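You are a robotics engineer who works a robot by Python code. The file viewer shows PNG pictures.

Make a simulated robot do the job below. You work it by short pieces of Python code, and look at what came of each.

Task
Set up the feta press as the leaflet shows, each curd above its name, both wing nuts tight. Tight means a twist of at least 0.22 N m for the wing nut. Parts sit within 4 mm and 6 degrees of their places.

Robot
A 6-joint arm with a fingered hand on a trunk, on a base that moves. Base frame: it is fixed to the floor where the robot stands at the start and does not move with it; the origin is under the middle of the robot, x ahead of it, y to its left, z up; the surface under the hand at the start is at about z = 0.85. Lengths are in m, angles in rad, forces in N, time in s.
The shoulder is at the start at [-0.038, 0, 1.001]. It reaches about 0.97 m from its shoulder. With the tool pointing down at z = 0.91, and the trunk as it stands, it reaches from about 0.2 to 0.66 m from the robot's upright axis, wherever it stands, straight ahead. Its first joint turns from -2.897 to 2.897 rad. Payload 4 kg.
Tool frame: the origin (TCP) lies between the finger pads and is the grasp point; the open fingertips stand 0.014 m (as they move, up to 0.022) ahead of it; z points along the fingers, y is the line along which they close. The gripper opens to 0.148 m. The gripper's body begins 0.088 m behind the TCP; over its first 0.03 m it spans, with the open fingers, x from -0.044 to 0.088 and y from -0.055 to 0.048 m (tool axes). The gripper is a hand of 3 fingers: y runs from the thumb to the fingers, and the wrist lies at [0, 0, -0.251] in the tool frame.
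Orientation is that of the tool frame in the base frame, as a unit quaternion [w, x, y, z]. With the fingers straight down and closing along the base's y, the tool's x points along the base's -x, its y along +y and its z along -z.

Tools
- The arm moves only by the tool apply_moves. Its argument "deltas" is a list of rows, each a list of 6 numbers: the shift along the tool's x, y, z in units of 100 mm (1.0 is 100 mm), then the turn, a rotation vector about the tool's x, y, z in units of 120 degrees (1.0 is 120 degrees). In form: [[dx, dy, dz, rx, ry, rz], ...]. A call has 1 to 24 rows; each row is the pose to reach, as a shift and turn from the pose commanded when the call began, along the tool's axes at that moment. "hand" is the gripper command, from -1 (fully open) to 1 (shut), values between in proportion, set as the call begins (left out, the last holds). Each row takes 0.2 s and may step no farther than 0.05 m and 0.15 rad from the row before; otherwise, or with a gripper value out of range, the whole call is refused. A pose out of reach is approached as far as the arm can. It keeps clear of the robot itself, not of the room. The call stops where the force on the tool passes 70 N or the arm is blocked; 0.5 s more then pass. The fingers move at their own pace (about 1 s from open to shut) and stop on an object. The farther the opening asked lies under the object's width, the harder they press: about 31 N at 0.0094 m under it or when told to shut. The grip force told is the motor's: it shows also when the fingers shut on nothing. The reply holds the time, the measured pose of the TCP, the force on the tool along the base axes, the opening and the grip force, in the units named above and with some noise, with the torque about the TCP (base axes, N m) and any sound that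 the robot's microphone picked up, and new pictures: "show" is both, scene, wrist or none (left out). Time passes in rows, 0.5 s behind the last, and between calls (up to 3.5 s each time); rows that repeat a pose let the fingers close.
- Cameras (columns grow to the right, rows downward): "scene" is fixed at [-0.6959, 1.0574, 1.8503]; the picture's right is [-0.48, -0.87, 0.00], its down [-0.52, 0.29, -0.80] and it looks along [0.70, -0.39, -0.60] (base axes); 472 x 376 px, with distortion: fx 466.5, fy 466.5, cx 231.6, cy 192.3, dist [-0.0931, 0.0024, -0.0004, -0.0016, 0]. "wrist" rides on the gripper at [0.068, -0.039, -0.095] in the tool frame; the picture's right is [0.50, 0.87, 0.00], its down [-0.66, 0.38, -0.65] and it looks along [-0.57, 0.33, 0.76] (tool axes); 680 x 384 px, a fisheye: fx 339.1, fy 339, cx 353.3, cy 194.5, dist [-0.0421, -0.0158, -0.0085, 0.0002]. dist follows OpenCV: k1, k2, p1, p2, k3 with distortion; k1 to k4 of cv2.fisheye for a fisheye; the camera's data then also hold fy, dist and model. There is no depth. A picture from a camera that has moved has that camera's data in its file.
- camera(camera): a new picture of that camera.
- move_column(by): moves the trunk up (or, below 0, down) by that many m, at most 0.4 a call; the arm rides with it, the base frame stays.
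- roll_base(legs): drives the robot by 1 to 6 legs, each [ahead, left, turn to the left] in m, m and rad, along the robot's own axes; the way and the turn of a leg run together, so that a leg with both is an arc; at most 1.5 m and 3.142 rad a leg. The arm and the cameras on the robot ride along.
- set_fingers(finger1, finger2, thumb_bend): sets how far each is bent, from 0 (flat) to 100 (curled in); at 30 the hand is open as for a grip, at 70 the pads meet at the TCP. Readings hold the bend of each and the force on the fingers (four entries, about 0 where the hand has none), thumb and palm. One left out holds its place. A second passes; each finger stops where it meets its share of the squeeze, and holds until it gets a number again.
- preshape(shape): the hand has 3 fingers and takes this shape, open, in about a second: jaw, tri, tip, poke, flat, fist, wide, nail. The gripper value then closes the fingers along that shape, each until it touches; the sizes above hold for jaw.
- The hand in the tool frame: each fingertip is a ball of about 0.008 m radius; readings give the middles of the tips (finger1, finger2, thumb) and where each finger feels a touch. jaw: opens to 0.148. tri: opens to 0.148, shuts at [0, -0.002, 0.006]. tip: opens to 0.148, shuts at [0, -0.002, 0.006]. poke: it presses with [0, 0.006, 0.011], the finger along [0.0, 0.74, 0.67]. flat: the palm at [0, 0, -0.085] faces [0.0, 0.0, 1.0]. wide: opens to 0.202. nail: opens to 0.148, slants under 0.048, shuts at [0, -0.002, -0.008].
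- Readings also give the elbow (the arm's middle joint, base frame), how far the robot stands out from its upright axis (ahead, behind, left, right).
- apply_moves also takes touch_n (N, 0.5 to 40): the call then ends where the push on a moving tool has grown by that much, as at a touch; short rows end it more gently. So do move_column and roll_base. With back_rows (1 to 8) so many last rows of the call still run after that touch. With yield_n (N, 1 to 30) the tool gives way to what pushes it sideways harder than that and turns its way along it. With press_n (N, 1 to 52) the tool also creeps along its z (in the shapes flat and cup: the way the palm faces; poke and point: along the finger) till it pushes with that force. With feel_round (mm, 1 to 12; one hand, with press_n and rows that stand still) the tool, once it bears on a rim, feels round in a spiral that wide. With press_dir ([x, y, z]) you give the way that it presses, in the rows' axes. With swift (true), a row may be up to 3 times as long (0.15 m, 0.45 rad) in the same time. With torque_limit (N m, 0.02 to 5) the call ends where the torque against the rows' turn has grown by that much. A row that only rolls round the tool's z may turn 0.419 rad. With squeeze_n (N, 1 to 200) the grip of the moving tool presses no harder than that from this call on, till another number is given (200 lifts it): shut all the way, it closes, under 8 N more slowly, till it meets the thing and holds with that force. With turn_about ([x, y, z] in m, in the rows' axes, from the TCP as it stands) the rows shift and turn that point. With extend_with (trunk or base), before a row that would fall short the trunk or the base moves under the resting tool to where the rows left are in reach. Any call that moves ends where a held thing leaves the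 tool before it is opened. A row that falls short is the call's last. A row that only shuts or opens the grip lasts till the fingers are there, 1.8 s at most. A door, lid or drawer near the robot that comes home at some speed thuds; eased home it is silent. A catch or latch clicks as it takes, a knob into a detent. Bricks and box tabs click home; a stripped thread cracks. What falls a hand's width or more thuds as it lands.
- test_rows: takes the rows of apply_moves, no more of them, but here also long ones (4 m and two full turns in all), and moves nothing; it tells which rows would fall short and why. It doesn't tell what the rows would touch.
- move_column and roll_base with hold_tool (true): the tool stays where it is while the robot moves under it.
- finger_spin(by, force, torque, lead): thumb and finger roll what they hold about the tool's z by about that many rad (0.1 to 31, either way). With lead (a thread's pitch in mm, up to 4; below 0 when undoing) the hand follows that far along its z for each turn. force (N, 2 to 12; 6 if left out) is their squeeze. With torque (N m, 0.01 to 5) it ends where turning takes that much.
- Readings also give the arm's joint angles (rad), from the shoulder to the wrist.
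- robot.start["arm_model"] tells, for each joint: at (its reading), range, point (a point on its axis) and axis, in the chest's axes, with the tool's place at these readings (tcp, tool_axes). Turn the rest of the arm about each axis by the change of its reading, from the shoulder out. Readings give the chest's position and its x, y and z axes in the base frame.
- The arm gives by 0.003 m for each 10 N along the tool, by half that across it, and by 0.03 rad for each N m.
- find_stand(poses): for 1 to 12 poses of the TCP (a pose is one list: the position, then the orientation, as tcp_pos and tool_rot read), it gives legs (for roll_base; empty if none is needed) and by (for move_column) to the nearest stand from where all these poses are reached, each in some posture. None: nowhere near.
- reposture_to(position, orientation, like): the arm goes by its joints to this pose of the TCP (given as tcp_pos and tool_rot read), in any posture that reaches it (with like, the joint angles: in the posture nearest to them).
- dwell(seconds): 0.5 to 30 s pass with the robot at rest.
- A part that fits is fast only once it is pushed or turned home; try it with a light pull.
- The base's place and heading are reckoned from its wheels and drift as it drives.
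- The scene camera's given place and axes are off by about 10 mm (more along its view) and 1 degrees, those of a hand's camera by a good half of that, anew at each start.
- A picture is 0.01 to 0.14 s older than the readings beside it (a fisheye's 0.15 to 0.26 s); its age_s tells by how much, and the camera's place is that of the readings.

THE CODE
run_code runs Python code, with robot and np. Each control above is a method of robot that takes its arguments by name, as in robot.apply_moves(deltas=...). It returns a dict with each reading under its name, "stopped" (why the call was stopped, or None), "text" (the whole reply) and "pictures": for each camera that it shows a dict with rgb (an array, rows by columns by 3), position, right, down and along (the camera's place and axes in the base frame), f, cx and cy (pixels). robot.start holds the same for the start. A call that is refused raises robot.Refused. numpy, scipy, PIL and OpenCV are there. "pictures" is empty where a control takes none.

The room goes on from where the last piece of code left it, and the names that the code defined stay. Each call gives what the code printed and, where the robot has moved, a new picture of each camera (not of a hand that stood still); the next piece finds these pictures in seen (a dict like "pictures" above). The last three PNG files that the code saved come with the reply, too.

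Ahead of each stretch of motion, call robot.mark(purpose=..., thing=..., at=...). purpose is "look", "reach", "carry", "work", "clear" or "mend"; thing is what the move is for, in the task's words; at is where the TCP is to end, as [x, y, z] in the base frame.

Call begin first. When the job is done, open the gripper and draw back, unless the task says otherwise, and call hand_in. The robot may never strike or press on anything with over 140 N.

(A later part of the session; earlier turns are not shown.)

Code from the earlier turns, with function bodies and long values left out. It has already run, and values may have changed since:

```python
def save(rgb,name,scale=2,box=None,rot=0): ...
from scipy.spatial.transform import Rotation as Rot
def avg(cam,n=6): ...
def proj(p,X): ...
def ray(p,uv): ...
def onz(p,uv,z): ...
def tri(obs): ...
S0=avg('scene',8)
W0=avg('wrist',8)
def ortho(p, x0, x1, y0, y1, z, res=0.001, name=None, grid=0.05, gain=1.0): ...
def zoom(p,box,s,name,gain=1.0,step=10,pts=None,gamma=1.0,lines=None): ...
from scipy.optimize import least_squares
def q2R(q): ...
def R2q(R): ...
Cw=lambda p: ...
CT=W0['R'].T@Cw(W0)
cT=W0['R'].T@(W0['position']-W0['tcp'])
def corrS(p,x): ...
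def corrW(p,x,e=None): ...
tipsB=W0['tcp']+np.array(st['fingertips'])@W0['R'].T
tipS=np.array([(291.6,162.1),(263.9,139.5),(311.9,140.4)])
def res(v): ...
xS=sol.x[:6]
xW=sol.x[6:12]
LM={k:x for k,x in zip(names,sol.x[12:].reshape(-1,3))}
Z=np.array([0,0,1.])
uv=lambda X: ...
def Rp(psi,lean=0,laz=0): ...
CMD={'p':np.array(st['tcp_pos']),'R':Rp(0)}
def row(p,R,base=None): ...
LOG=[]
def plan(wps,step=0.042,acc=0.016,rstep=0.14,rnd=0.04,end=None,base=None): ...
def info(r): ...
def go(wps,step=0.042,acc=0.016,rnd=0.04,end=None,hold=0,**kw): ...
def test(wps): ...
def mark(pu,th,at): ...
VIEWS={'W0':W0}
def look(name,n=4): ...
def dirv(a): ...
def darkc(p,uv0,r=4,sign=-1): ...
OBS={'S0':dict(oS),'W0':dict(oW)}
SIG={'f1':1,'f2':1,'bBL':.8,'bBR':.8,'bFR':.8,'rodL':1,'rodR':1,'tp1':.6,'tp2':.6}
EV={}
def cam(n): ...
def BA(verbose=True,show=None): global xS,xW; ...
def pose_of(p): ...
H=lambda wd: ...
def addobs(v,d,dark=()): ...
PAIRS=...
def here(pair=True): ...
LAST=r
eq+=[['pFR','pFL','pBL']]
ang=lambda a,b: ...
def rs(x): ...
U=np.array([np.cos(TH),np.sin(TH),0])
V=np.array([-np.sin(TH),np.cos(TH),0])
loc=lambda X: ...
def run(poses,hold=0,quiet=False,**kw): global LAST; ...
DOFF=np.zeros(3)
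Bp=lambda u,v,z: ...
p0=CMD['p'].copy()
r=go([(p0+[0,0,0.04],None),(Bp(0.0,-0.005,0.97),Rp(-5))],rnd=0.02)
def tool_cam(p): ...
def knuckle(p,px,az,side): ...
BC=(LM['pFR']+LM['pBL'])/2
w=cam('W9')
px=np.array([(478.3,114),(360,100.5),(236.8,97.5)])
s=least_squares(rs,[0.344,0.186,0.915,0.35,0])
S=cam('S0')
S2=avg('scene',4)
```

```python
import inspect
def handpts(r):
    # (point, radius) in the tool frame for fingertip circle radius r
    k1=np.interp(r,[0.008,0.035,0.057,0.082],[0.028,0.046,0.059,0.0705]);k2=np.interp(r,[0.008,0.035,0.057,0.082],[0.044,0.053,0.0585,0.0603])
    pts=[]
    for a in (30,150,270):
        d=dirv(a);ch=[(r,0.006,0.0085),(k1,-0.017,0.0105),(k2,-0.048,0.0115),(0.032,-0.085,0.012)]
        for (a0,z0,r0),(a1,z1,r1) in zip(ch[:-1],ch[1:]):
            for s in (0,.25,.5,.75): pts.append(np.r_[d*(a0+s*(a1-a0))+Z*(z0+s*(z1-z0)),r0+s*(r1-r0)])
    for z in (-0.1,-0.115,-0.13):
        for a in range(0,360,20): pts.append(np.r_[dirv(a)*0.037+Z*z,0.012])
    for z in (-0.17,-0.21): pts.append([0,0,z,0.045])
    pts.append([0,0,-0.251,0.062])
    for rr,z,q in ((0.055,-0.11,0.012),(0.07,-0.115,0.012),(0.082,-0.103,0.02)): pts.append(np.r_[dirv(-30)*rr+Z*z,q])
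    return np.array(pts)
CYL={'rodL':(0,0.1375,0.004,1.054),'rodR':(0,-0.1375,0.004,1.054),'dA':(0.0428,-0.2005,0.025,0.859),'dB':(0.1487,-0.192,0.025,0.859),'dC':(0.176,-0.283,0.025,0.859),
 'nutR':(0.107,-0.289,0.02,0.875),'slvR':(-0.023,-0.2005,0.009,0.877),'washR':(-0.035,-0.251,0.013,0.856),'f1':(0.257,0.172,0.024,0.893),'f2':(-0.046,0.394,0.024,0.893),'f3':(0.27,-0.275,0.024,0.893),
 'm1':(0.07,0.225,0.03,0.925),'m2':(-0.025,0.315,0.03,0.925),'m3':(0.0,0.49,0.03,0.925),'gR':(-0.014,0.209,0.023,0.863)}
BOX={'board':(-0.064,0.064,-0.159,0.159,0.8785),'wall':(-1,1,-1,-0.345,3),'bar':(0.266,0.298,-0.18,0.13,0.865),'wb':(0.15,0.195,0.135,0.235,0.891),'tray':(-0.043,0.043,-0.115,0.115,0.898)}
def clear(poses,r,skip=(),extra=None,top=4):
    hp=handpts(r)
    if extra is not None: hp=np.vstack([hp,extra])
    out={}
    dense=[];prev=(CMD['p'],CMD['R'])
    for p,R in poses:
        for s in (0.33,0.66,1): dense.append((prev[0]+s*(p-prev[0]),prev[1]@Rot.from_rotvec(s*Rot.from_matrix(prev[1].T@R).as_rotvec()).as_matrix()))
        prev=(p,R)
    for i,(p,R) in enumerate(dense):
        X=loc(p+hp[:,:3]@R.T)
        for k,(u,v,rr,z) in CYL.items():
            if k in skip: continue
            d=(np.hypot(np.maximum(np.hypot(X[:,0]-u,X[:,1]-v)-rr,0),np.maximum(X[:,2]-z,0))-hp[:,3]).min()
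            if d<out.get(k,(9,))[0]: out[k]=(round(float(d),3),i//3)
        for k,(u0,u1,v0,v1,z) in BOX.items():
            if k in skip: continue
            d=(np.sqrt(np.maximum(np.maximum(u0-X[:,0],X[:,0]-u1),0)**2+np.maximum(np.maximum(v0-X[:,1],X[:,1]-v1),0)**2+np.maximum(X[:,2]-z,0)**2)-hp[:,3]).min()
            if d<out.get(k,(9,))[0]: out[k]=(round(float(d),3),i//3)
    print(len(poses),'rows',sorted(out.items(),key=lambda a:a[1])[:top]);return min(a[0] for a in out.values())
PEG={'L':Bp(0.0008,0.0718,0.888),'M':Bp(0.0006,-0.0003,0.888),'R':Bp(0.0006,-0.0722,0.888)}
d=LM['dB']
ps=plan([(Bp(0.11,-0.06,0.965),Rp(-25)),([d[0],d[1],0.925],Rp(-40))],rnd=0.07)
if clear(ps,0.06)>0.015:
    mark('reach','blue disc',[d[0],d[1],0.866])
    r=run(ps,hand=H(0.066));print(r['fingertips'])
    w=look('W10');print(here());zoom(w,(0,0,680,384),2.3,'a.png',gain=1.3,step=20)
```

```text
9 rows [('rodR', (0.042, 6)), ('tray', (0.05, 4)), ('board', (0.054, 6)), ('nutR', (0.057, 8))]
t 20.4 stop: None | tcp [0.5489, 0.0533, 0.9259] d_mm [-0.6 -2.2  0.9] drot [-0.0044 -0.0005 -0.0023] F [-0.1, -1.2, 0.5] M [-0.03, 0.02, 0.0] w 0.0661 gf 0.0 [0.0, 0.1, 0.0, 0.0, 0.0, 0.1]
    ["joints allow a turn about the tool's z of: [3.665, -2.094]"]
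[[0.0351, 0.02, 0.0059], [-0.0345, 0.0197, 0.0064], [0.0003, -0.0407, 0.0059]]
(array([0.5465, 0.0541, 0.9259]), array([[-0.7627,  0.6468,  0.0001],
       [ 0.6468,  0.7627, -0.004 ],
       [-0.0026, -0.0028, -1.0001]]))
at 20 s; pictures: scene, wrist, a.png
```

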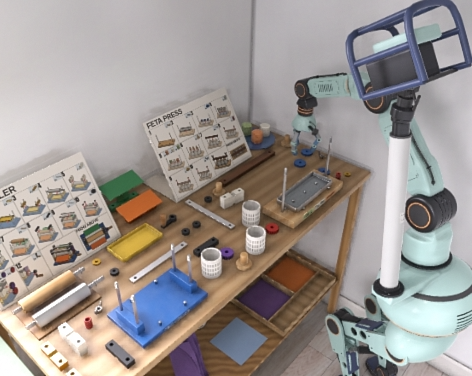

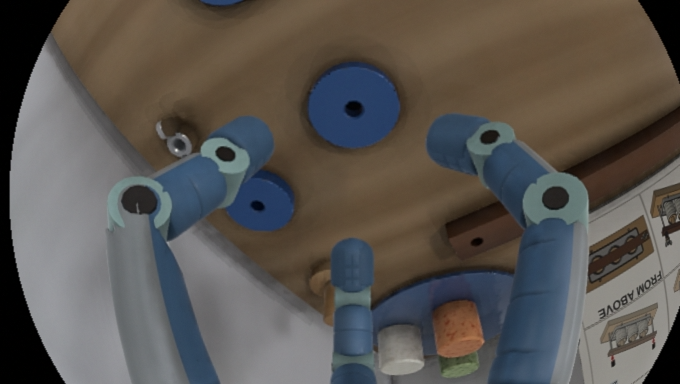

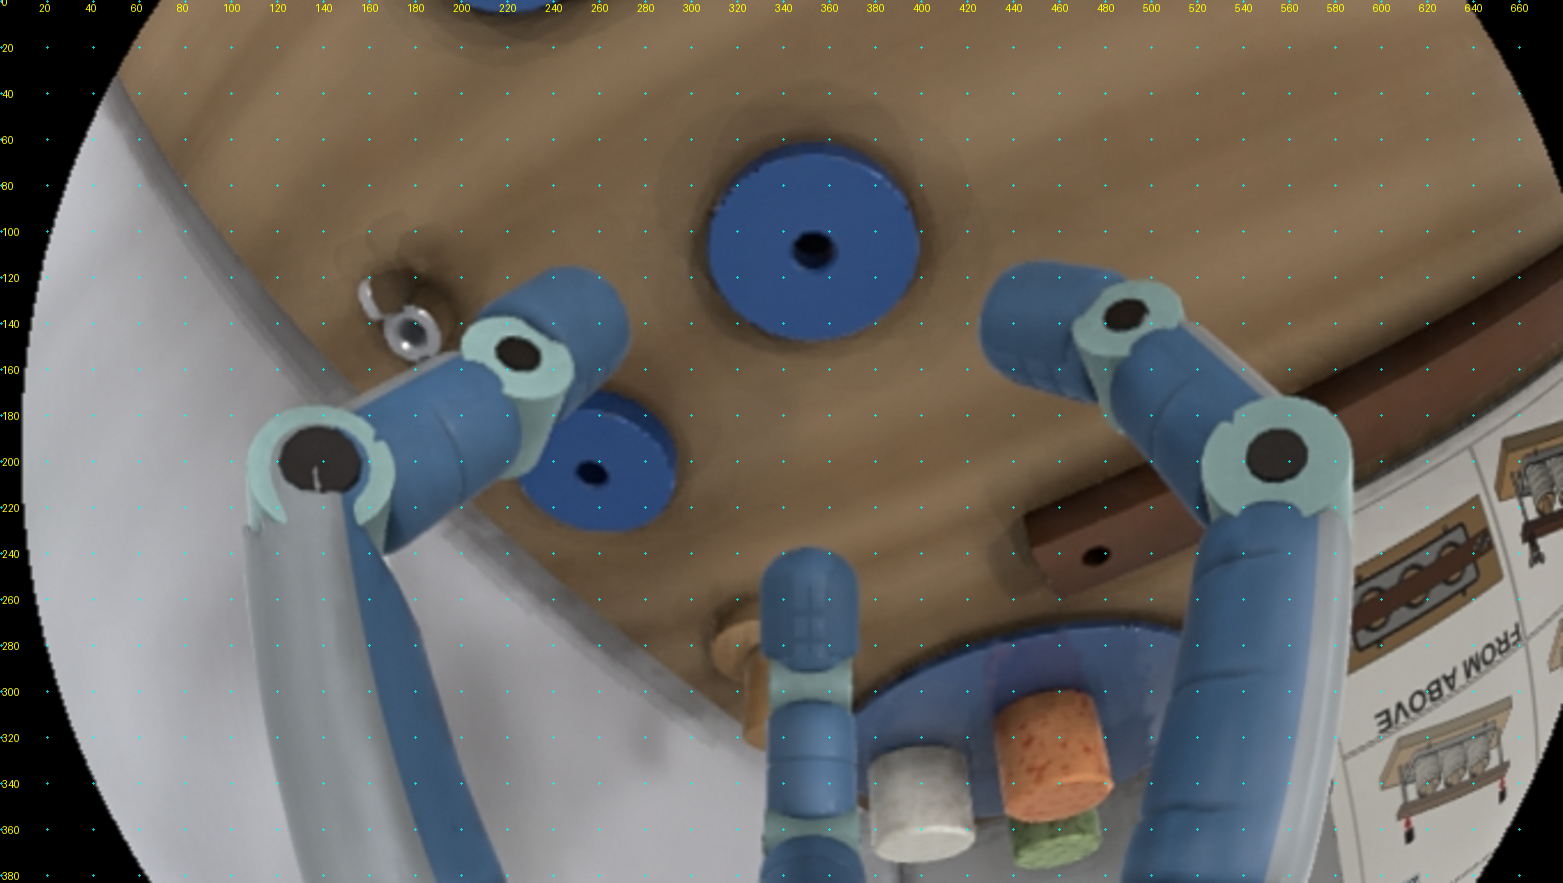

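```python
src=inspect.getsource(BA) if False else None
def BA(verbose=True,show=None,nfev=30):
    global xS,xW
    cnt={}
    for v in OBS:
        for k in OBS[v]: cnt[k]=cnt.get(k,0)+1
    ks=[k for k in cnt if cnt[k]>=2];ix={k:i for i,k in enumerate(ks)}
    ws=[v for v in OBS if v[0]!='S']
    X0=np.array([LM[k] if k in LM else tri([(cam(v),OBS[v][k]) for v in OBS if k in OBS[v]])[0] for k in ks])
    D={v:([ix[k] for k in OBS[v] if k in ix],np.array([OBS[v][k] for k in OBS[v] if k in ix]),np.array([SIG.get(k,0.4) for k in OBS[v] if k in ix])) for v in OBS}
    def res(x):
        E=x[12:12+6*len(ws)].reshape(-1,6);X=x[12+6*len(ws):].reshape(-1,3)
        r=[x[:3]/0.01,x[3:6]/0.012,x[6:9]/0.004,x[9:12]/0.007,(E[:,:3]/0.0006).ravel(),(E[:,3:]/[0.002,0.002,0.004]).ravel()]
        for v in OBS:
            c=corrS(VIEWS[v],x[:6]) if v[0]=='S' else corrW(VIEWS[v],x[6:12],E[ws.index(v)])
            i,o,s=D[v]
            if len(i): r.append(((proj(c,X[i])-o)/s[:,None]).ravel())
        r.append((proj(corrS(S0,x[:6]),tipsB)-tipS).ravel()/1.0)
        for g_ in eq:
            z=np.array([X[ix[k],2] for k in g_ if k in ix])
            if len(z)>1: r.append((z-z.mean())/0.0004)
        for f in EXTRA: r.append(np.ravel(f(x[6:12],lambda k:X[ix[k]])))
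        return np.concatenate(r)
    x0=np.r_[xS,xW,np.concatenate([EV.get(v,np.zeros(6)) for v in ws]),X0.ravel()]
    sol=least_squares(res,x0,loss='soft_l1',x_scale=0.01,max_nfev=nfev)
    x=sol.x;xS=x[:6];xW=x[6:12]
    for i,v in enumerate(ws): EV[v]=x[12+6*i:18+6*i]
    for k,X in zip(ks,x[12+6*len(ws):].reshape(-1,3)): LM[k]=X
    C=np.linalg.inv(sol.jac.T@sol.jac)
    print('cost',round(sol.cost,1),'xS',xS,'xW',xW,'sd',np.sqrt(np.diag(C))[6:12])
    if verbose:
        for k in ks:
            if show is None or k in show: print(k,LM[k],loc(LM[k])[:2],{v:tuple(np.round(proj(cam(v),LM[k])[0]-OBS[v][k],1).tolist()) for v in OBS if k in OBS[v]})
EXTRA=[]
from scipy.ndimage import map_coordinates,gaussian_filter1d
def ring(c,r,z=None,n=72,a0=0,a1=360):
    a=np.radians(np.linspace(a0,a1,n));return np.stack([c[0]+r*np.cos(a),c[1]+r*np.sin(a),np.full(n,c[2] if z is None else z)],-1)
def samp(p,uv):
    return np.stack([map_coordinates(p['rgb'][...,k],[uv[:,1],uv[:,0]],order=1,mode='nearest') for k in range(3)],-1)
def fitcirc(p,c,r,arcs,win=0.003,wt=None,fixr=False):
    """edge of a level circle at height c[2]; arcs in degrees of the frame of p"""
    c=np.array(c,float)
    for it in range(2):
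        P_=[]
        for a0,a1 in arcs:
            for a in np.arange(a0,a1,4):
                rr=r+np.linspace(-win,win,61);X=c+np.outer(rr,dirv(a));s=samp(p,proj(p,X))
                g=gaussian_filter1d(s,2,axis=0,order=1);g=np.linalg.norm(g,axis=1) if wt is None else g@np.array(wt)
                i=np.argmax(g[3:-3])+3;P_.append(X[i,:2])
        P_=np.array(P_)
        f=lambda x:np.linalg.norm(P_-x[:2],axis=1)-(r if fixr else x[2])
        s=least_squares(f,[c[0],c[1],r],loss='soft_l1',f_scale=0.0002);c[:2]=s.x[:2]
        if not fixr: r=s.x[2]
        win*=0.6
    return c,r,np.median(np.abs(s.fun))
addobs('W10',{'dB':(353.6,108.3),'dC':(257.5,205.5),'barR':(477,241),'nutR':(179.3,144.3),'cW':(401.5,364.5),'cO':(460,344),'cG':(459,367.5)},dark={'dC':9,'barR':8})
OBS['S0'].update({'cW':(264.7,124.8),'cO':(256.5,131.3),'cG':(246.3,124)});SIG.update({'cW':.8,'cO':.8,'cG':.8});eq+=[['cW','cO','cG']]
BA(show=list(OBS['W10']));print(EV['W10'])
w=cam('W10')
print(fitcirc(w,LM['dB'],0.024,[(0,360)]),fitcirc(w,LM['dB'],0.0045,[(0,360)],win=0.002))
print(knuckle(VIEWS['W10'],(489,136),30,-1),knuckle(VIEWS['W10'],(555,197.3),30,-1))
zoom(w,(290,50,420,160),10,'a.png',gain=1.4,lines=[proj(w,ring(LM['dB'],0.024)),proj(w,ring(LM['dB'],0.024,0.85))])
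zoom(w,(370,290,500,384),10,'b.png',gain=1.2,lines=[proj(w,ring(LM[k],0.022,z)) for k in ('cW','cO','cG') for z in (None,0.856)])
```

```text
cost 28.6 xS [-0.0069  0.0061  0.0028 -0.0138 -0.0076  0.003 ] xW [ 0.0053 -0.0022 -0.0009 -0.005   0.0069  0.0065] sd [0.0017 0.0016 0.0025 0.0025 0.0027 0.004 ]
dB [0.5455 0.0559 0.8591] [ 0.145  -0.1902] {'S0': (-0.2, -0.1), 'W0': (0.1, -0.0), 'W2': (-0.2, 0.0), 'W9': (0.2, -0.0), 'W10': (-0.0, 0.0)}
dC [ 0.602  -0.0201  0.8592] [ 0.1719 -0.281 ] {'S0': (0.2, -0.1), 'W0': (0.0, 0.1), 'W1': (-0.1, -0.3), 'W2': (0.2, -0.0), 'W10': (0.0, 0.1)}
barR [0.6622 0.1272 0.8649] [ 0.2791 -0.1634] {'S0': (-0.0, -0.0), 'W1': (-0.1, -0.0), 'W4': (0.2, -0.0), 'W9': (-0.2, -0.1), 'W10': (0.1, 0.1)}
cW [0.814  0.0568 0.8968] [ 0.3975 -0.2817] {'S0': (-0.4, 0.6), 'W10': (-0.1, 0.0)}
cO [0.7796 0.1167 0.8967] [ 0.3857 -0.2136] {'S0': (0.2, 0.6), 'W10': (0.0, 0.2)}
cG [0.8577 0.1225 0.8968] [ 0.4611 -0.235 ] {'S0': (-0.1, 0.6), 'W10': (-0.0, 0.1)}
nutR [ 0.5429 -0.0522  0.8612] [ 0.1054 -0.2908] {'W0': (-0.2, -0.1), 'W1': (0.2, 0.5), 'W10': (-0.1, -0.1)}
[ 0.      0.0002  0.0008  0.0005 -0.001  -0.0007]
(array([0.546 , 0.0557, 0.8591]), np.float64(0.024347264336824808), np.float64(0.0001476709404295909)) (array([0.5456, 0.0558, 0.8591]), np.float64(0.0047392229965664435), np.float64(0.00011390285519406046))
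[ 0.0519 -0.0145] [ 0.0585 -0.0457]
at 20 s; pictures: a.png, b.png
```

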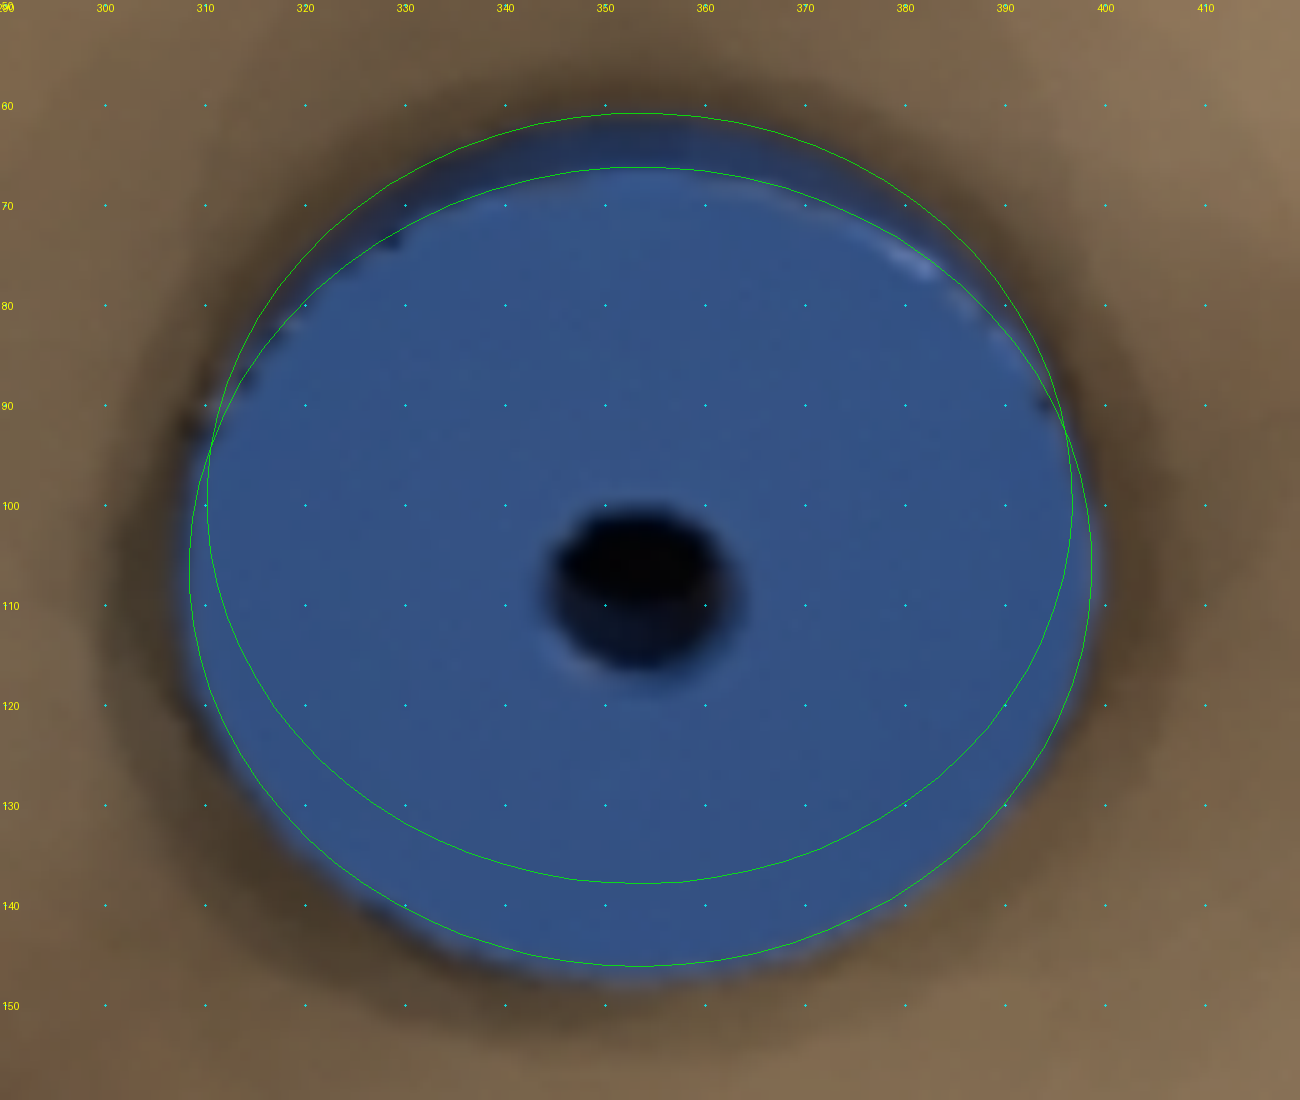

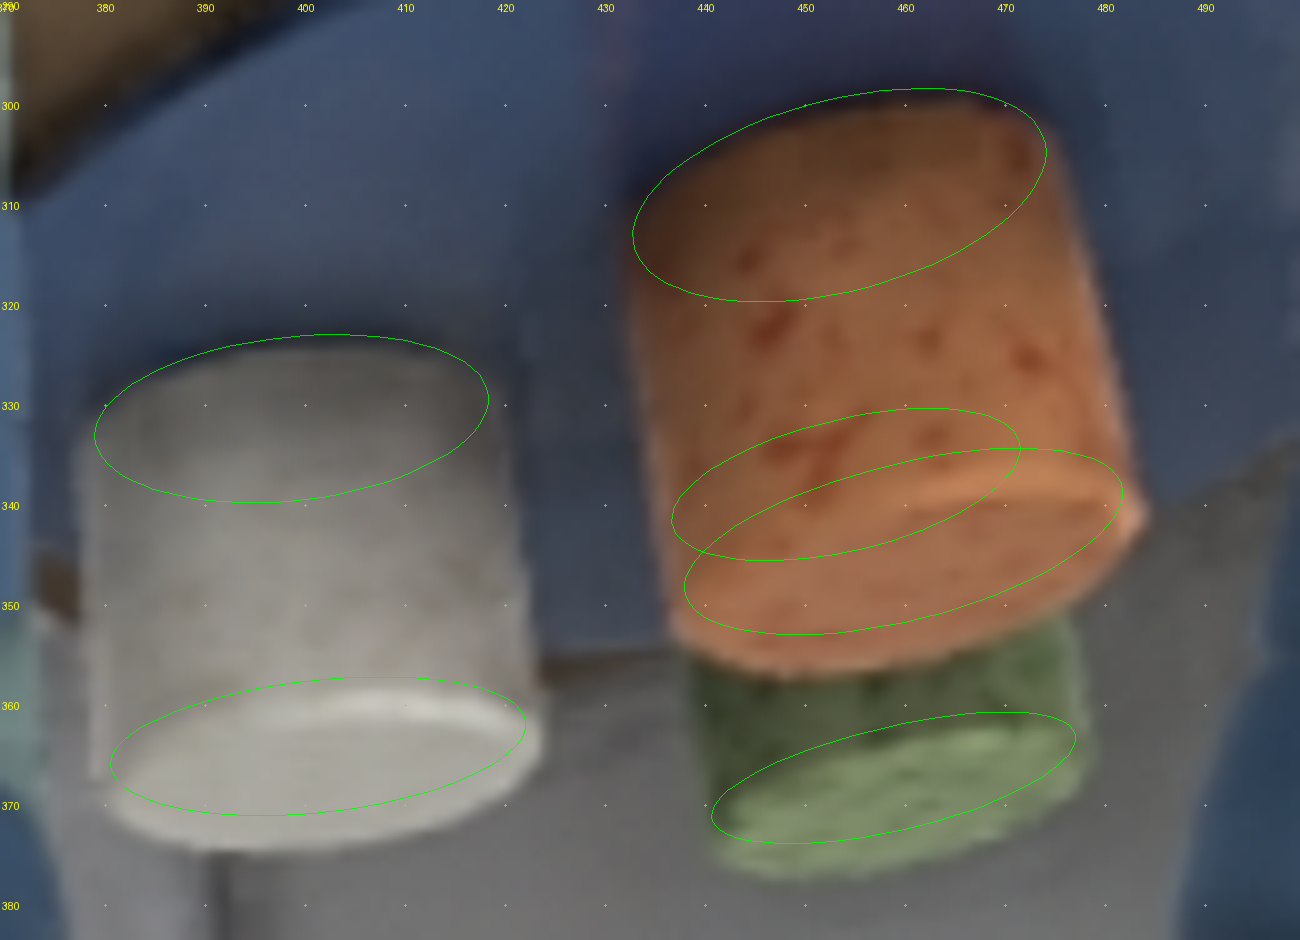

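```python
D=np.array([pose_of(p)[1].T@(t-pose_of(p)[0]) for t,p in PAIRS]);print(D.mean(0),len(D))
cT=cT-D.mean(0);print(cT,cT+xW[:3])
def upd():
    global BC
    BC=(LM['pFR']+LM['pBL'])/2;BC[2]=LM['bFL'][2]
upd();print(BC)
def sync():
    t,R=here();CMD['p']=t.copy();return t
print(sync())
d=LM['dB']
r=go([([d[0],d[1],0.873],None)],step=0.025,acc=0.012,end=0.008)
r=go([([d[0],d[1],0.860],None)],step=0.003,acc=0.003,touch_n=2.5)
print(here(),r['fingertips'])
w=look('W11');zoom(w,(170,60,540,320),4,'a.png',gain=1.3,step=10)
```

```text
[-0.0018  0.0004  0.0009] 13
[ 0.0665 -0.0381 -0.095 ] [ 0.0718 -0.0403 -0.0959]
[0.3406 0.1849 0.8793]
[0.5481 0.0533 0.925 ]
t 21.6 stop: None | tcp [0.5459, 0.0572, 0.8724] d_mm [ 0.4  1.3 -0.6] drot [-0.0044 -0.0005 -0.0023] F [0.0, -0.3, -0.1] M [0.0, 0.02, -0.02] w 0.0662 gf 0.1 [0.0, 0.1, 0.0, 0.1, 0.0, 0.1]
    ["joints allow a turn about the tool's z of: [3.665, -2.269]"]
t 23.1 stop: stopped in row 5: the force on the tool changed by as much as was asked; the commanded pose now lies on the row's line, as far along as the tool got | tcp [0.5471, 0.0573, 0.8652] d_mm [ 1.6  1.4 -0.8] drot [-0.0044 -0.0005 -0.0023] F [-0.1, -1.0, 0.1] M [0.04, 0.02, 0.0] w 0.0667 gf 0.1 [0.7, 0.0, 0.1, 0.0, 0.1, 0.0]
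    ['touch: [[0.0363, 0.0198, 0.0145], -, -]', "joints allow a turn about the tool's z of: [3.665, -2.269]", "stopped in row 5: the force on the tool changed by as much as was asked; the commanded pose now lies on the row's line, as far along as the tool got"]
(array([0.5451, 0.0584, 0.866 ]), array([[-0.7636,  0.6458,  0.0021],
       [ 0.6458,  0.7635, -0.0029],
       [-0.0034, -0.0008, -1.    ]])) [[0.0351, 0.0209, 0.0059], [-0.0346, 0.0208, 0.0055], [0.0003, -0.0407, 0.0059]]
at 23 s; pictures: scene, wrist, a.png
```

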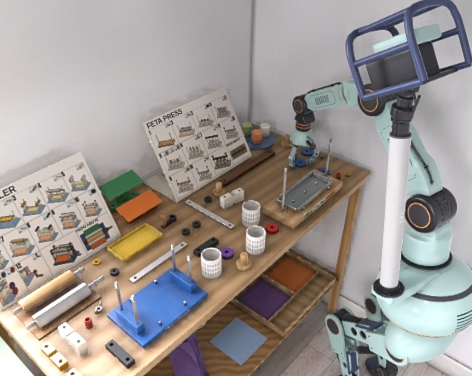

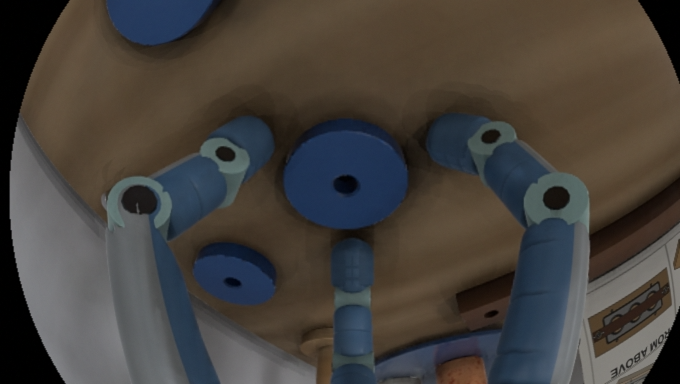

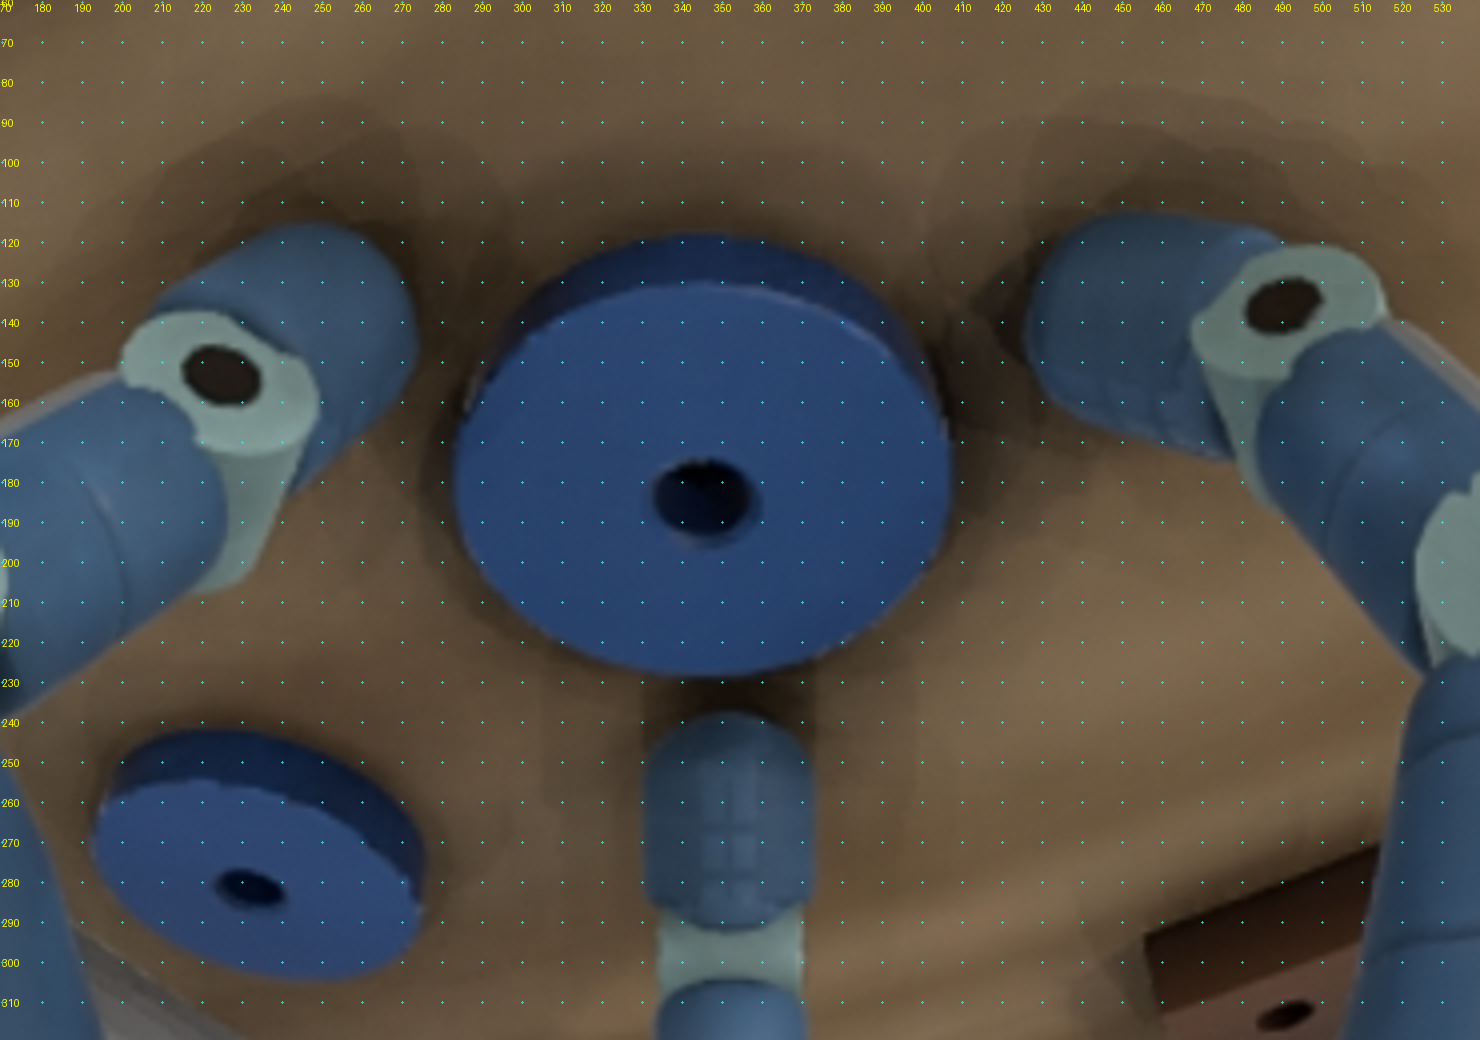

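```python
addobs('W11',{'dB':(345.8,185),'dC':(232,281.5),'barR':(490.5,313)},dark={'dC':12,'barR':9})
p0=CMD['p'].copy()
r=run([(p0+[0,-0.001,0.0005],CMD['R'])],hold=5,hand=1,squeeze_n=8)
print(r['fingertips'])
w=look('W12');print(here());zoom(w,(170,60,540,320),4,'a.png',gain=1.3,step=10)
```

```text
t 24.7 stop: None | tcp [0.5474, 0.0567, 0.8652] d_mm [ 1.9  1.8 -1.3] drot [-0.0044 -0.0005 -0.0023] F [1.2, 0.2, 0.1] M [0.03, 0.0, 0.0] w 0.0445 gf 8.0 [6.6, 6.3, 0.0, 0.0, 6.1, 0.0]
    ['mean force: [-0.06, -0.03, 0.35]', 'touch: [[0.0216, 0.0133, 0.0063], [-0.0218, 0.0121, 0.0048], [0.0003, -0.023, 0.0056]]', "joints allow a turn about the tool's z of: [3.665, -2.269]"]
[[0.0259, 0.0151, 0.0053], [-0.0252, 0.0149, 0.0052], [0.0003, -0.0284, 0.0064]]
(array([0.5454, 0.0579, 0.8656]), array([[-0.7637,  0.6456,  0.003 ],
       [ 0.6455,  0.7637, -0.0033],
       [-0.0044, -0.0003, -1.0001]]))
at 25 s; pictures: scene, wrist, a.png
```

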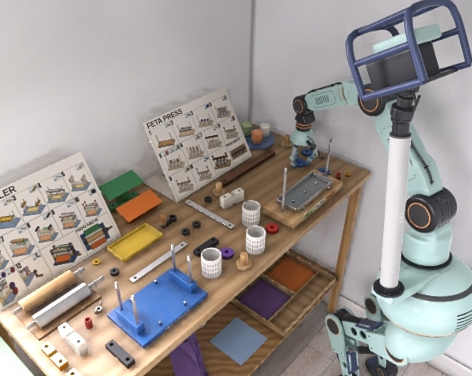

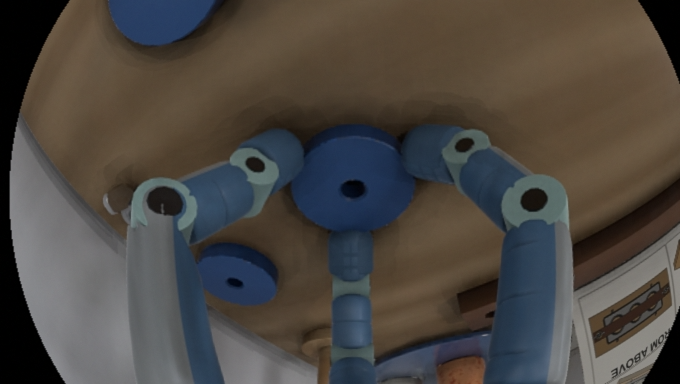

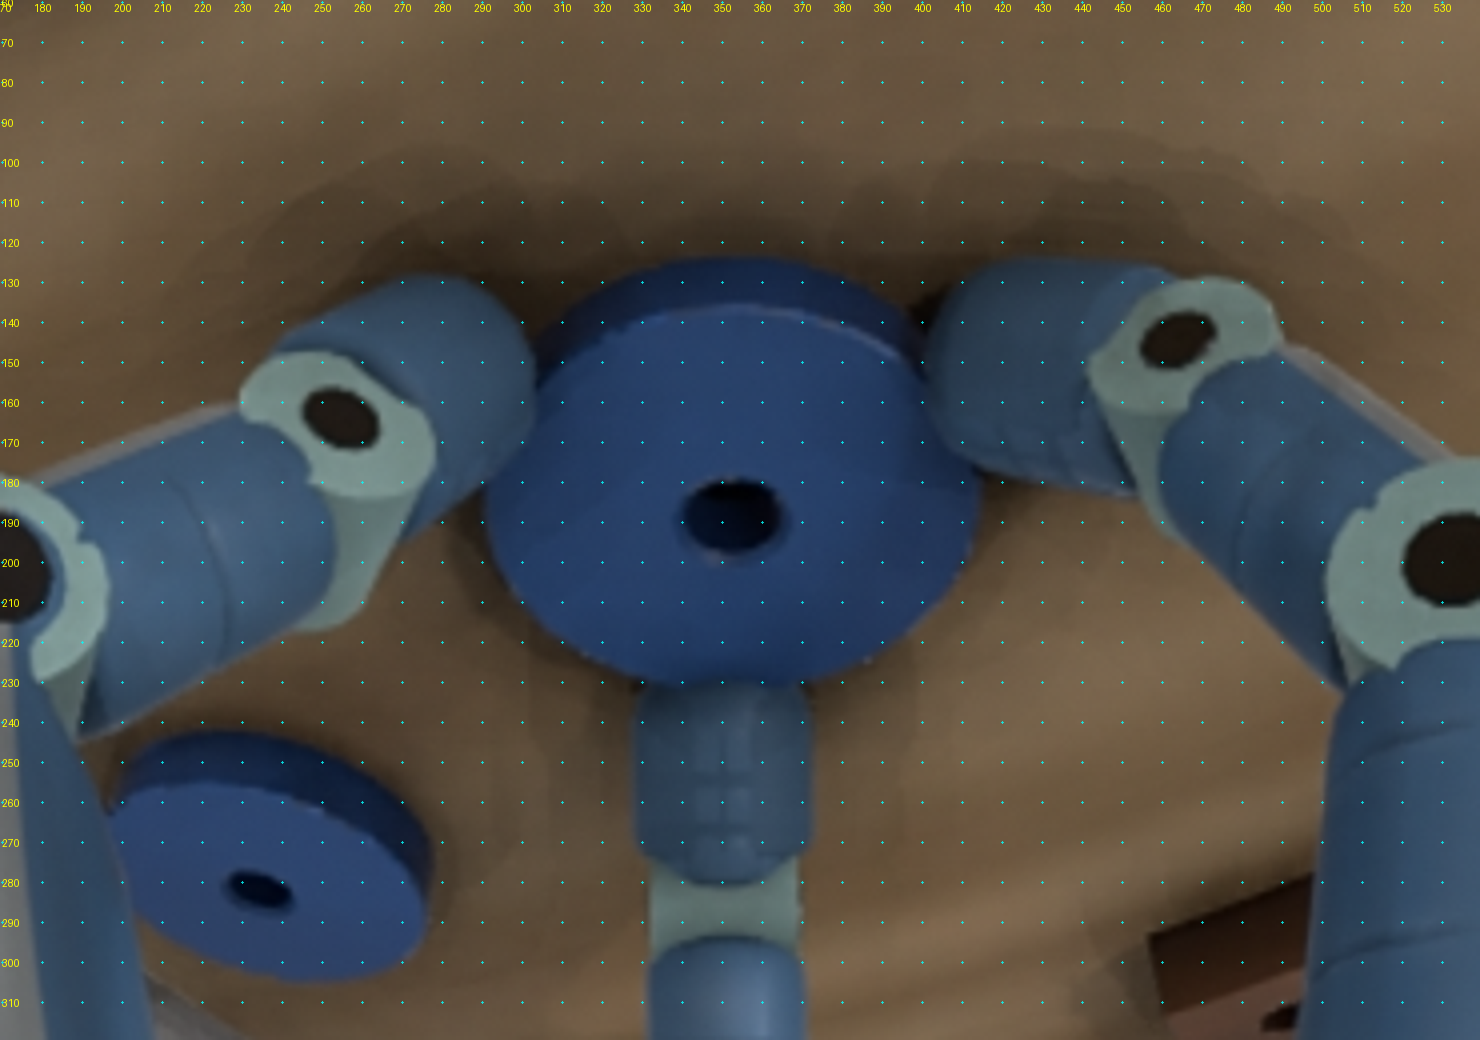

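```python
def axis_con(px,xy,z,sz):
    def f(xw,L):
        C=Rot.from_rotvec(xw[3:6]).as_matrix()@CT;q=dict(W0);q['position']=cT+xw[:3];q['right'],q['down'],q['along']=C.T
        X=onz(q,px,z)[0];d=X[:2]-np.array(xy);a=dirv(-30)[:2];b=dirv(60)[:2]
        return [d@a/np.hypot(0.0004,0.8*sz),d@b/0.0004]
    return f
EXTRA.append(axis_con((353,189.3),(0.0003,0.0006),0.006,0.001))
OBS['W9'].update({'qL':(478.3,114),'qM':(360,100.5),'qR':(236.8,97.5)});SIG.update({'qL':.5,'qM':.5,'qR':.5});eq+=[['qL','qM','qR']]
BA(show=list(OBS['W11'])+['pFR','bFL']);upd()
q=onz(cam('W9'),(236.8,97.5),LM['tp2'][2]+0.029)[0];print(q,loc(q))
del CYL['dB']
sync();p0=CMD['p'].copy()
ps=plan([(p0+[0,0.01,0.05],None),(Bp(0.09,-0.07,0.96),None),([q[0],q[1],0.96],None)],rnd=0.05)
if clear(ps,0.03,extra=[[0,0,0.01,0.025]])>-0.03:
    mark('carry','blue disc',[q[0],q[1],0.897])
    r=run(ps);print(r['fingertips'])
    w=look('W13');print(here());zoom(w,(0,0,680,384),2.3,'a.png',gain=1.3,step=20,pts=proj(w,[q]))
```

```text
cost 32.5 xS [-0.005   0.0049  0.0027 -0.0135 -0.006   0.0031] xW [ 0.0049 -0.0027  0.0013 -0.0052  0.0071  0.0067] sd [0.0011 0.0008 0.0018 0.0024 0.0025 0.0034]
dB [0.5452 0.0557 0.8573] [ 0.1477 -0.1917] {'S0': (-0.2, -0.2), 'W0': (0.1, -0.0), 'W2': (-0.2, 0.1), 'W9': (0.1, -0.0), 'W10': (0.1, 0.1), 'W11': (-0.1, -0.2)}
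dC [ 0.6015 -0.0205  0.8574] [ 0.1744 -0.2826] {'S0': (0.2, -0.1), 'W0': (0.0, -0.0), 'W1': (-0.2, -0.4), 'W2': (0.1, -0.1), 'W10': (-0.2, 0.0), 'W11': (0.5, 0.1)}
barR [0.6613 0.127  0.8632] [ 0.2812 -0.1647] {'S0': (0.0, -0.0), 'W1': (0.0, -0.0), 'W4': (0.3, 0.0), 'W9': (-0.1, -0.1), 'W10': (0.4, -0.1), 'W11': (-0.4, 0.1)}
bFL [0.2271 0.3104 0.8775] [-0.0634  0.1569] {'S0': (0.2, 0.8), 'W4': (-0.2, -0.1), 'W5': (0.3, -0.0), 'W9': (-0.2, 0.2)}
pFR [0.3218 0.0925 0.886 ] [-0.0494 -0.0803] {'W0': (-0.3, -0.1), 'W4': (-0.1, -0.2), 'W5': (0.6, 0.6), 'W9': (-0.3, -0.4)}
[0.3666 0.1167 0.8869] [ 0.001  -0.0726  0.8869]
9 rows [('rodR', (0.013, 8)), ('tray', (0.027, 8)), ('dA', (0.042, 0)), ('dC', (0.045, 0))]
t 27.0 stop: None | tcp [0.3696, 0.1136, 0.9612] d_mm [ 3.  -3.1  1.2] drot [-0.0044 -0.0005 -0.0023] F [-0.1, 0.5, 0.5] M [0.0, -0.01, 0.03] w 0.0449 gf 7.7 [7.0, 7.3, 0.0, 0.0, 6.5, 0.0]
    ['touch: [[0.021, 0.0131, 0.0062], [-0.0208, 0.0129, 0.0043], [-0.0002, -0.0229, 0.0051]]', "joints allow a turn about the tool's z of: [3.491, -2.443]"]
[[0.0259, 0.0151, 0.0053], [-0.0252, 0.0149, 0.0052], [0.0, -0.0277, 0.0056]]
(array([0.3684, 0.1158, 0.9615]), array([[-0.7642,  0.645 ,  0.0028],
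       [ 0.645 ,  0.7641, -0.0036],
       [-0.0043, -0.0008, -1.    ]]))
at 27 s; pictures: scene, wrist, a.png
```

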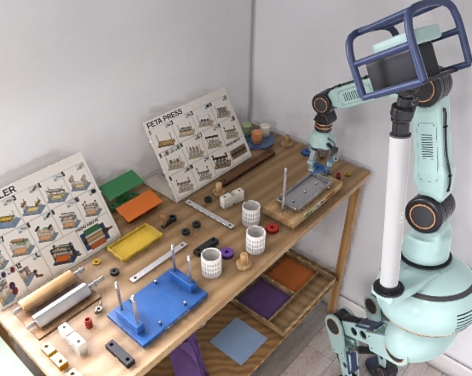

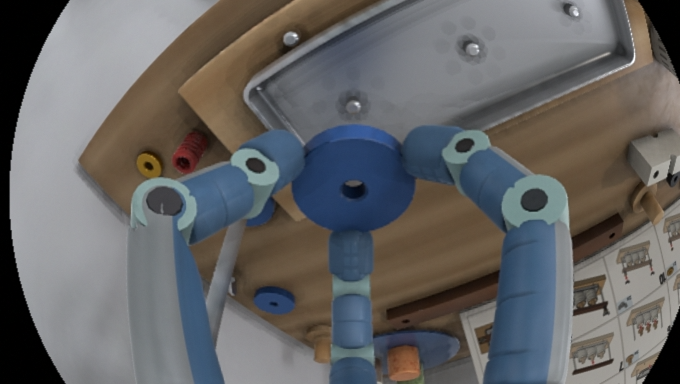

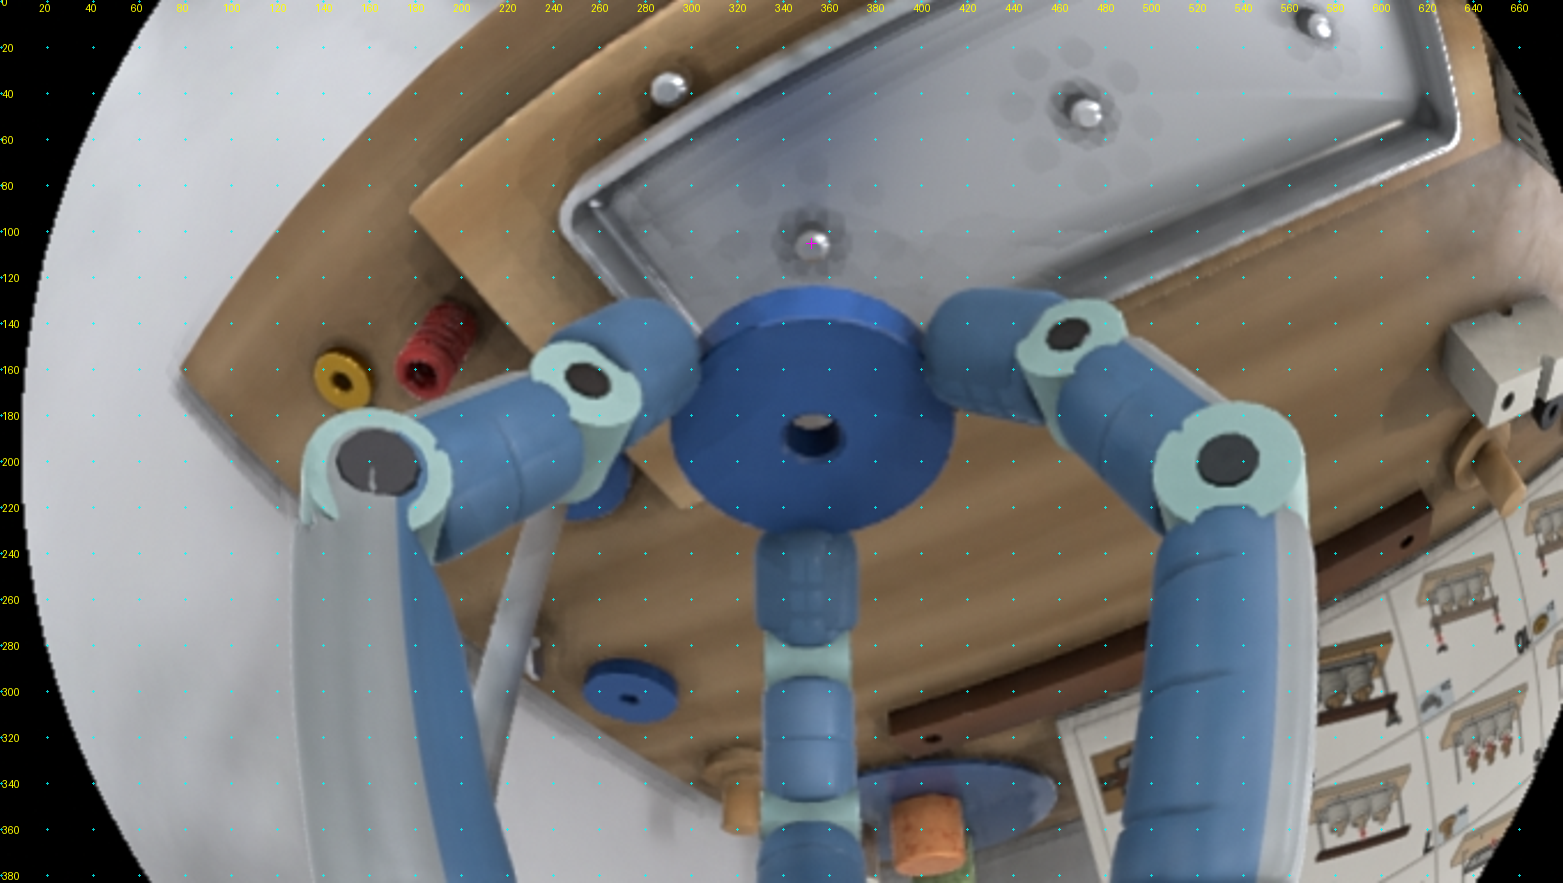

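```python
addobs('W13',{'qR':(352.7,106),'qM':(471.6,48.8),'qL':(574,11.7),'pFR':(290,38),'bFR':(177,91),'washR':(148,165),'slvR':(183,161.5),'dC':(273,303),'barR':(405.5,320.4),'barL':(611.3,234.8),'wbR':(655,173.5)},dark={'washR':7,'dC':6,'barR':4.5,'barL':4.5,'wbR':6})
BA(show=list(OBS['W13']));upd();print(EV['W13'])
def tcp_of(n):
    t,R=pose_of(VIEWS[n]);e=EV.get(n,np.zeros(6));return t+e[:3],Rot.from_rotvec(e[3:]).as_matrix()@R
def held(p,px,z):
    return onz(tool_cam(p),px,z)[0]
hc=held(W0,(353,189.5),0.007);print('held',hc)
t,R=tcp_of('W13');err=LM['qR']-(t+R@hc);print(err)
p0=CMD['p'].copy()
r=go([([p0[0]+err[0],p0[1]+err[1],0.910],None)],step=0.02,acc=0.01,end=0.006)
w=look('W14');print(here());zoom(w,(0,0,680,384),2.3,'a.png',gain=1.3,step=20,pts=proj(w,[LM[k] for k in OBS['W13']]))
```

```text
cost 36.4 xS [-0.0047  0.0049  0.0028 -0.0127 -0.0063  0.0027] xW [ 0.0045 -0.0025  0.0019 -0.0059  0.0066  0.0073] sd [0.0009 0.0007 0.0016 0.0022 0.0021 0.0031]
washR [ 0.3938 -0.062   0.8542] [-0.035  -0.2497] {'S0': (0.0, -0.2), 'W0': (0.1, 0.2), 'W4': (-0.1, 0.0), 'W5': (-0.2, -0.2), 'W9': (0.0, 0.1), 'W13': (0.2, -0.0)}
slvR [ 0.3866 -0.0092  0.8758] [-0.0235 -0.1976] {'S0': (0.1, -0.1), 'W0': (0.2, -0.6), 'W4': (0.5, 0.6), 'W9': (0.4, -0.6), 'W13': (-0.6, 0.6)}
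dC [ 0.6019 -0.0203  0.857 ] [ 0.1748 -0.2821] {'S0': (0.2, -0.1), 'W0': (0.0, 0.0), 'W1': (-0.2, -0.3), 'W2': (0.1, -0.1), 'W10': (-0.2, 0.0), 'W11': (0.5, 0.1), 'W13': (-0.1, -0.1)}
barL [0.5679 0.386  0.8628] [0.2827 0.1111] {'S0': (0.2, -0.1), 'W0': (0.1, 0.1), 'W1': (-0.0, -0.2), 'W2': (-0.1, -0.1), 'W4': (-0.0, 0.0), 'W9': (0.1, 0.0), 'W13': (0.1, 0.2)}
barR [0.6618 0.127  0.8628] [ 0.2817 -0.1644] {'S0': (0.0, -0.0), 'W1': (0.0, -0.0), 'W4': (0.3, -0.0), 'W9': (-0.1, -0.1), 'W10': (0.4, -0.1), 'W11': (-0.4, 0.1), 'W13': (-0.0, 0.1)}
wbR [0.4557 0.3874 0.8885] [0.1777 0.151 ] {'S0': (-0.0, -0.1), 'W0': (0.1, -0.1), 'W2': (1.0, 0.6), 'W9': (-0.5, -0.1), 'W13': (-0.2, -0.1)}
bFR [0.3351 0.0132 0.8767] [-0.0642 -0.1589] {'S0': (0.0, 0.4), 'W0': (0.2, -0.3), 'W4': (-0.5, -0.2), 'W5': (-0.4, -0.1), 'W9': (-0.1, 1.1), 'W13': (0.5, -0.3)}
pFR [0.3223 0.0928 0.8855] [-0.0488 -0.0798] {'W0': (-0.3, -0.1), 'W4': (-0.1, -0.2), 'W5': (0.8, 0.7), 'W9': (-0.2, -0.4), 'W13': (-0.1, -0.1)}
qL [0.3186 0.2537 0.885 ] [0.0031 0.0726] {'W9': (0.1, 0.3), 'W13': (-0.3, -0.1)}
qM [0.3428 0.1847 0.885 ] [ 0.002  -0.0005] {'W9': (0.0, 0.1), 'W13': (-0.1, -0.0)}
qR [0.3679 0.1165 0.885 ] [ 0.0022 -0.0731] {'W9': (-0.2, -0.1), 'W13': (0.2, -0.0)}
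[-0.0001 -0.0003 -0.0007 -0.0003 -0.0014 -0.0001]
held [-0.0009  0.0013  0.007 ]
[-0.002   0.0007 -0.0687]
t 28.3 stop: None | tcp [0.3663, 0.1161, 0.9104] d_mm [ 1.6 -1.3  0.4] drot [-0.0044 -0.0005 -0.0023] F [-1.0, -0.4, 0.3] M [-0.02, -0.01, -0.03] w 0.0449 gf 8.0 [6.9, 7.2, 0.0, 0.0, 6.4, 0.0]
    ['touch: [[0.0213, 0.0129, 0.0056], [-0.0211, 0.0127, 0.0054], [0.0001, -0.0226, 0.0045]]', "joints allow a turn about the tool's z of: [3.491, -2.443]"]
(array([0.3653, 0.1171, 0.9089]), array([[-0.7638,  0.6456,  0.0009],
       [ 0.6455,  0.7637, -0.0026],
       [-0.0024, -0.0013, -1.0001]]))
at 28 s; pictures: scene, wrist, a.png
```

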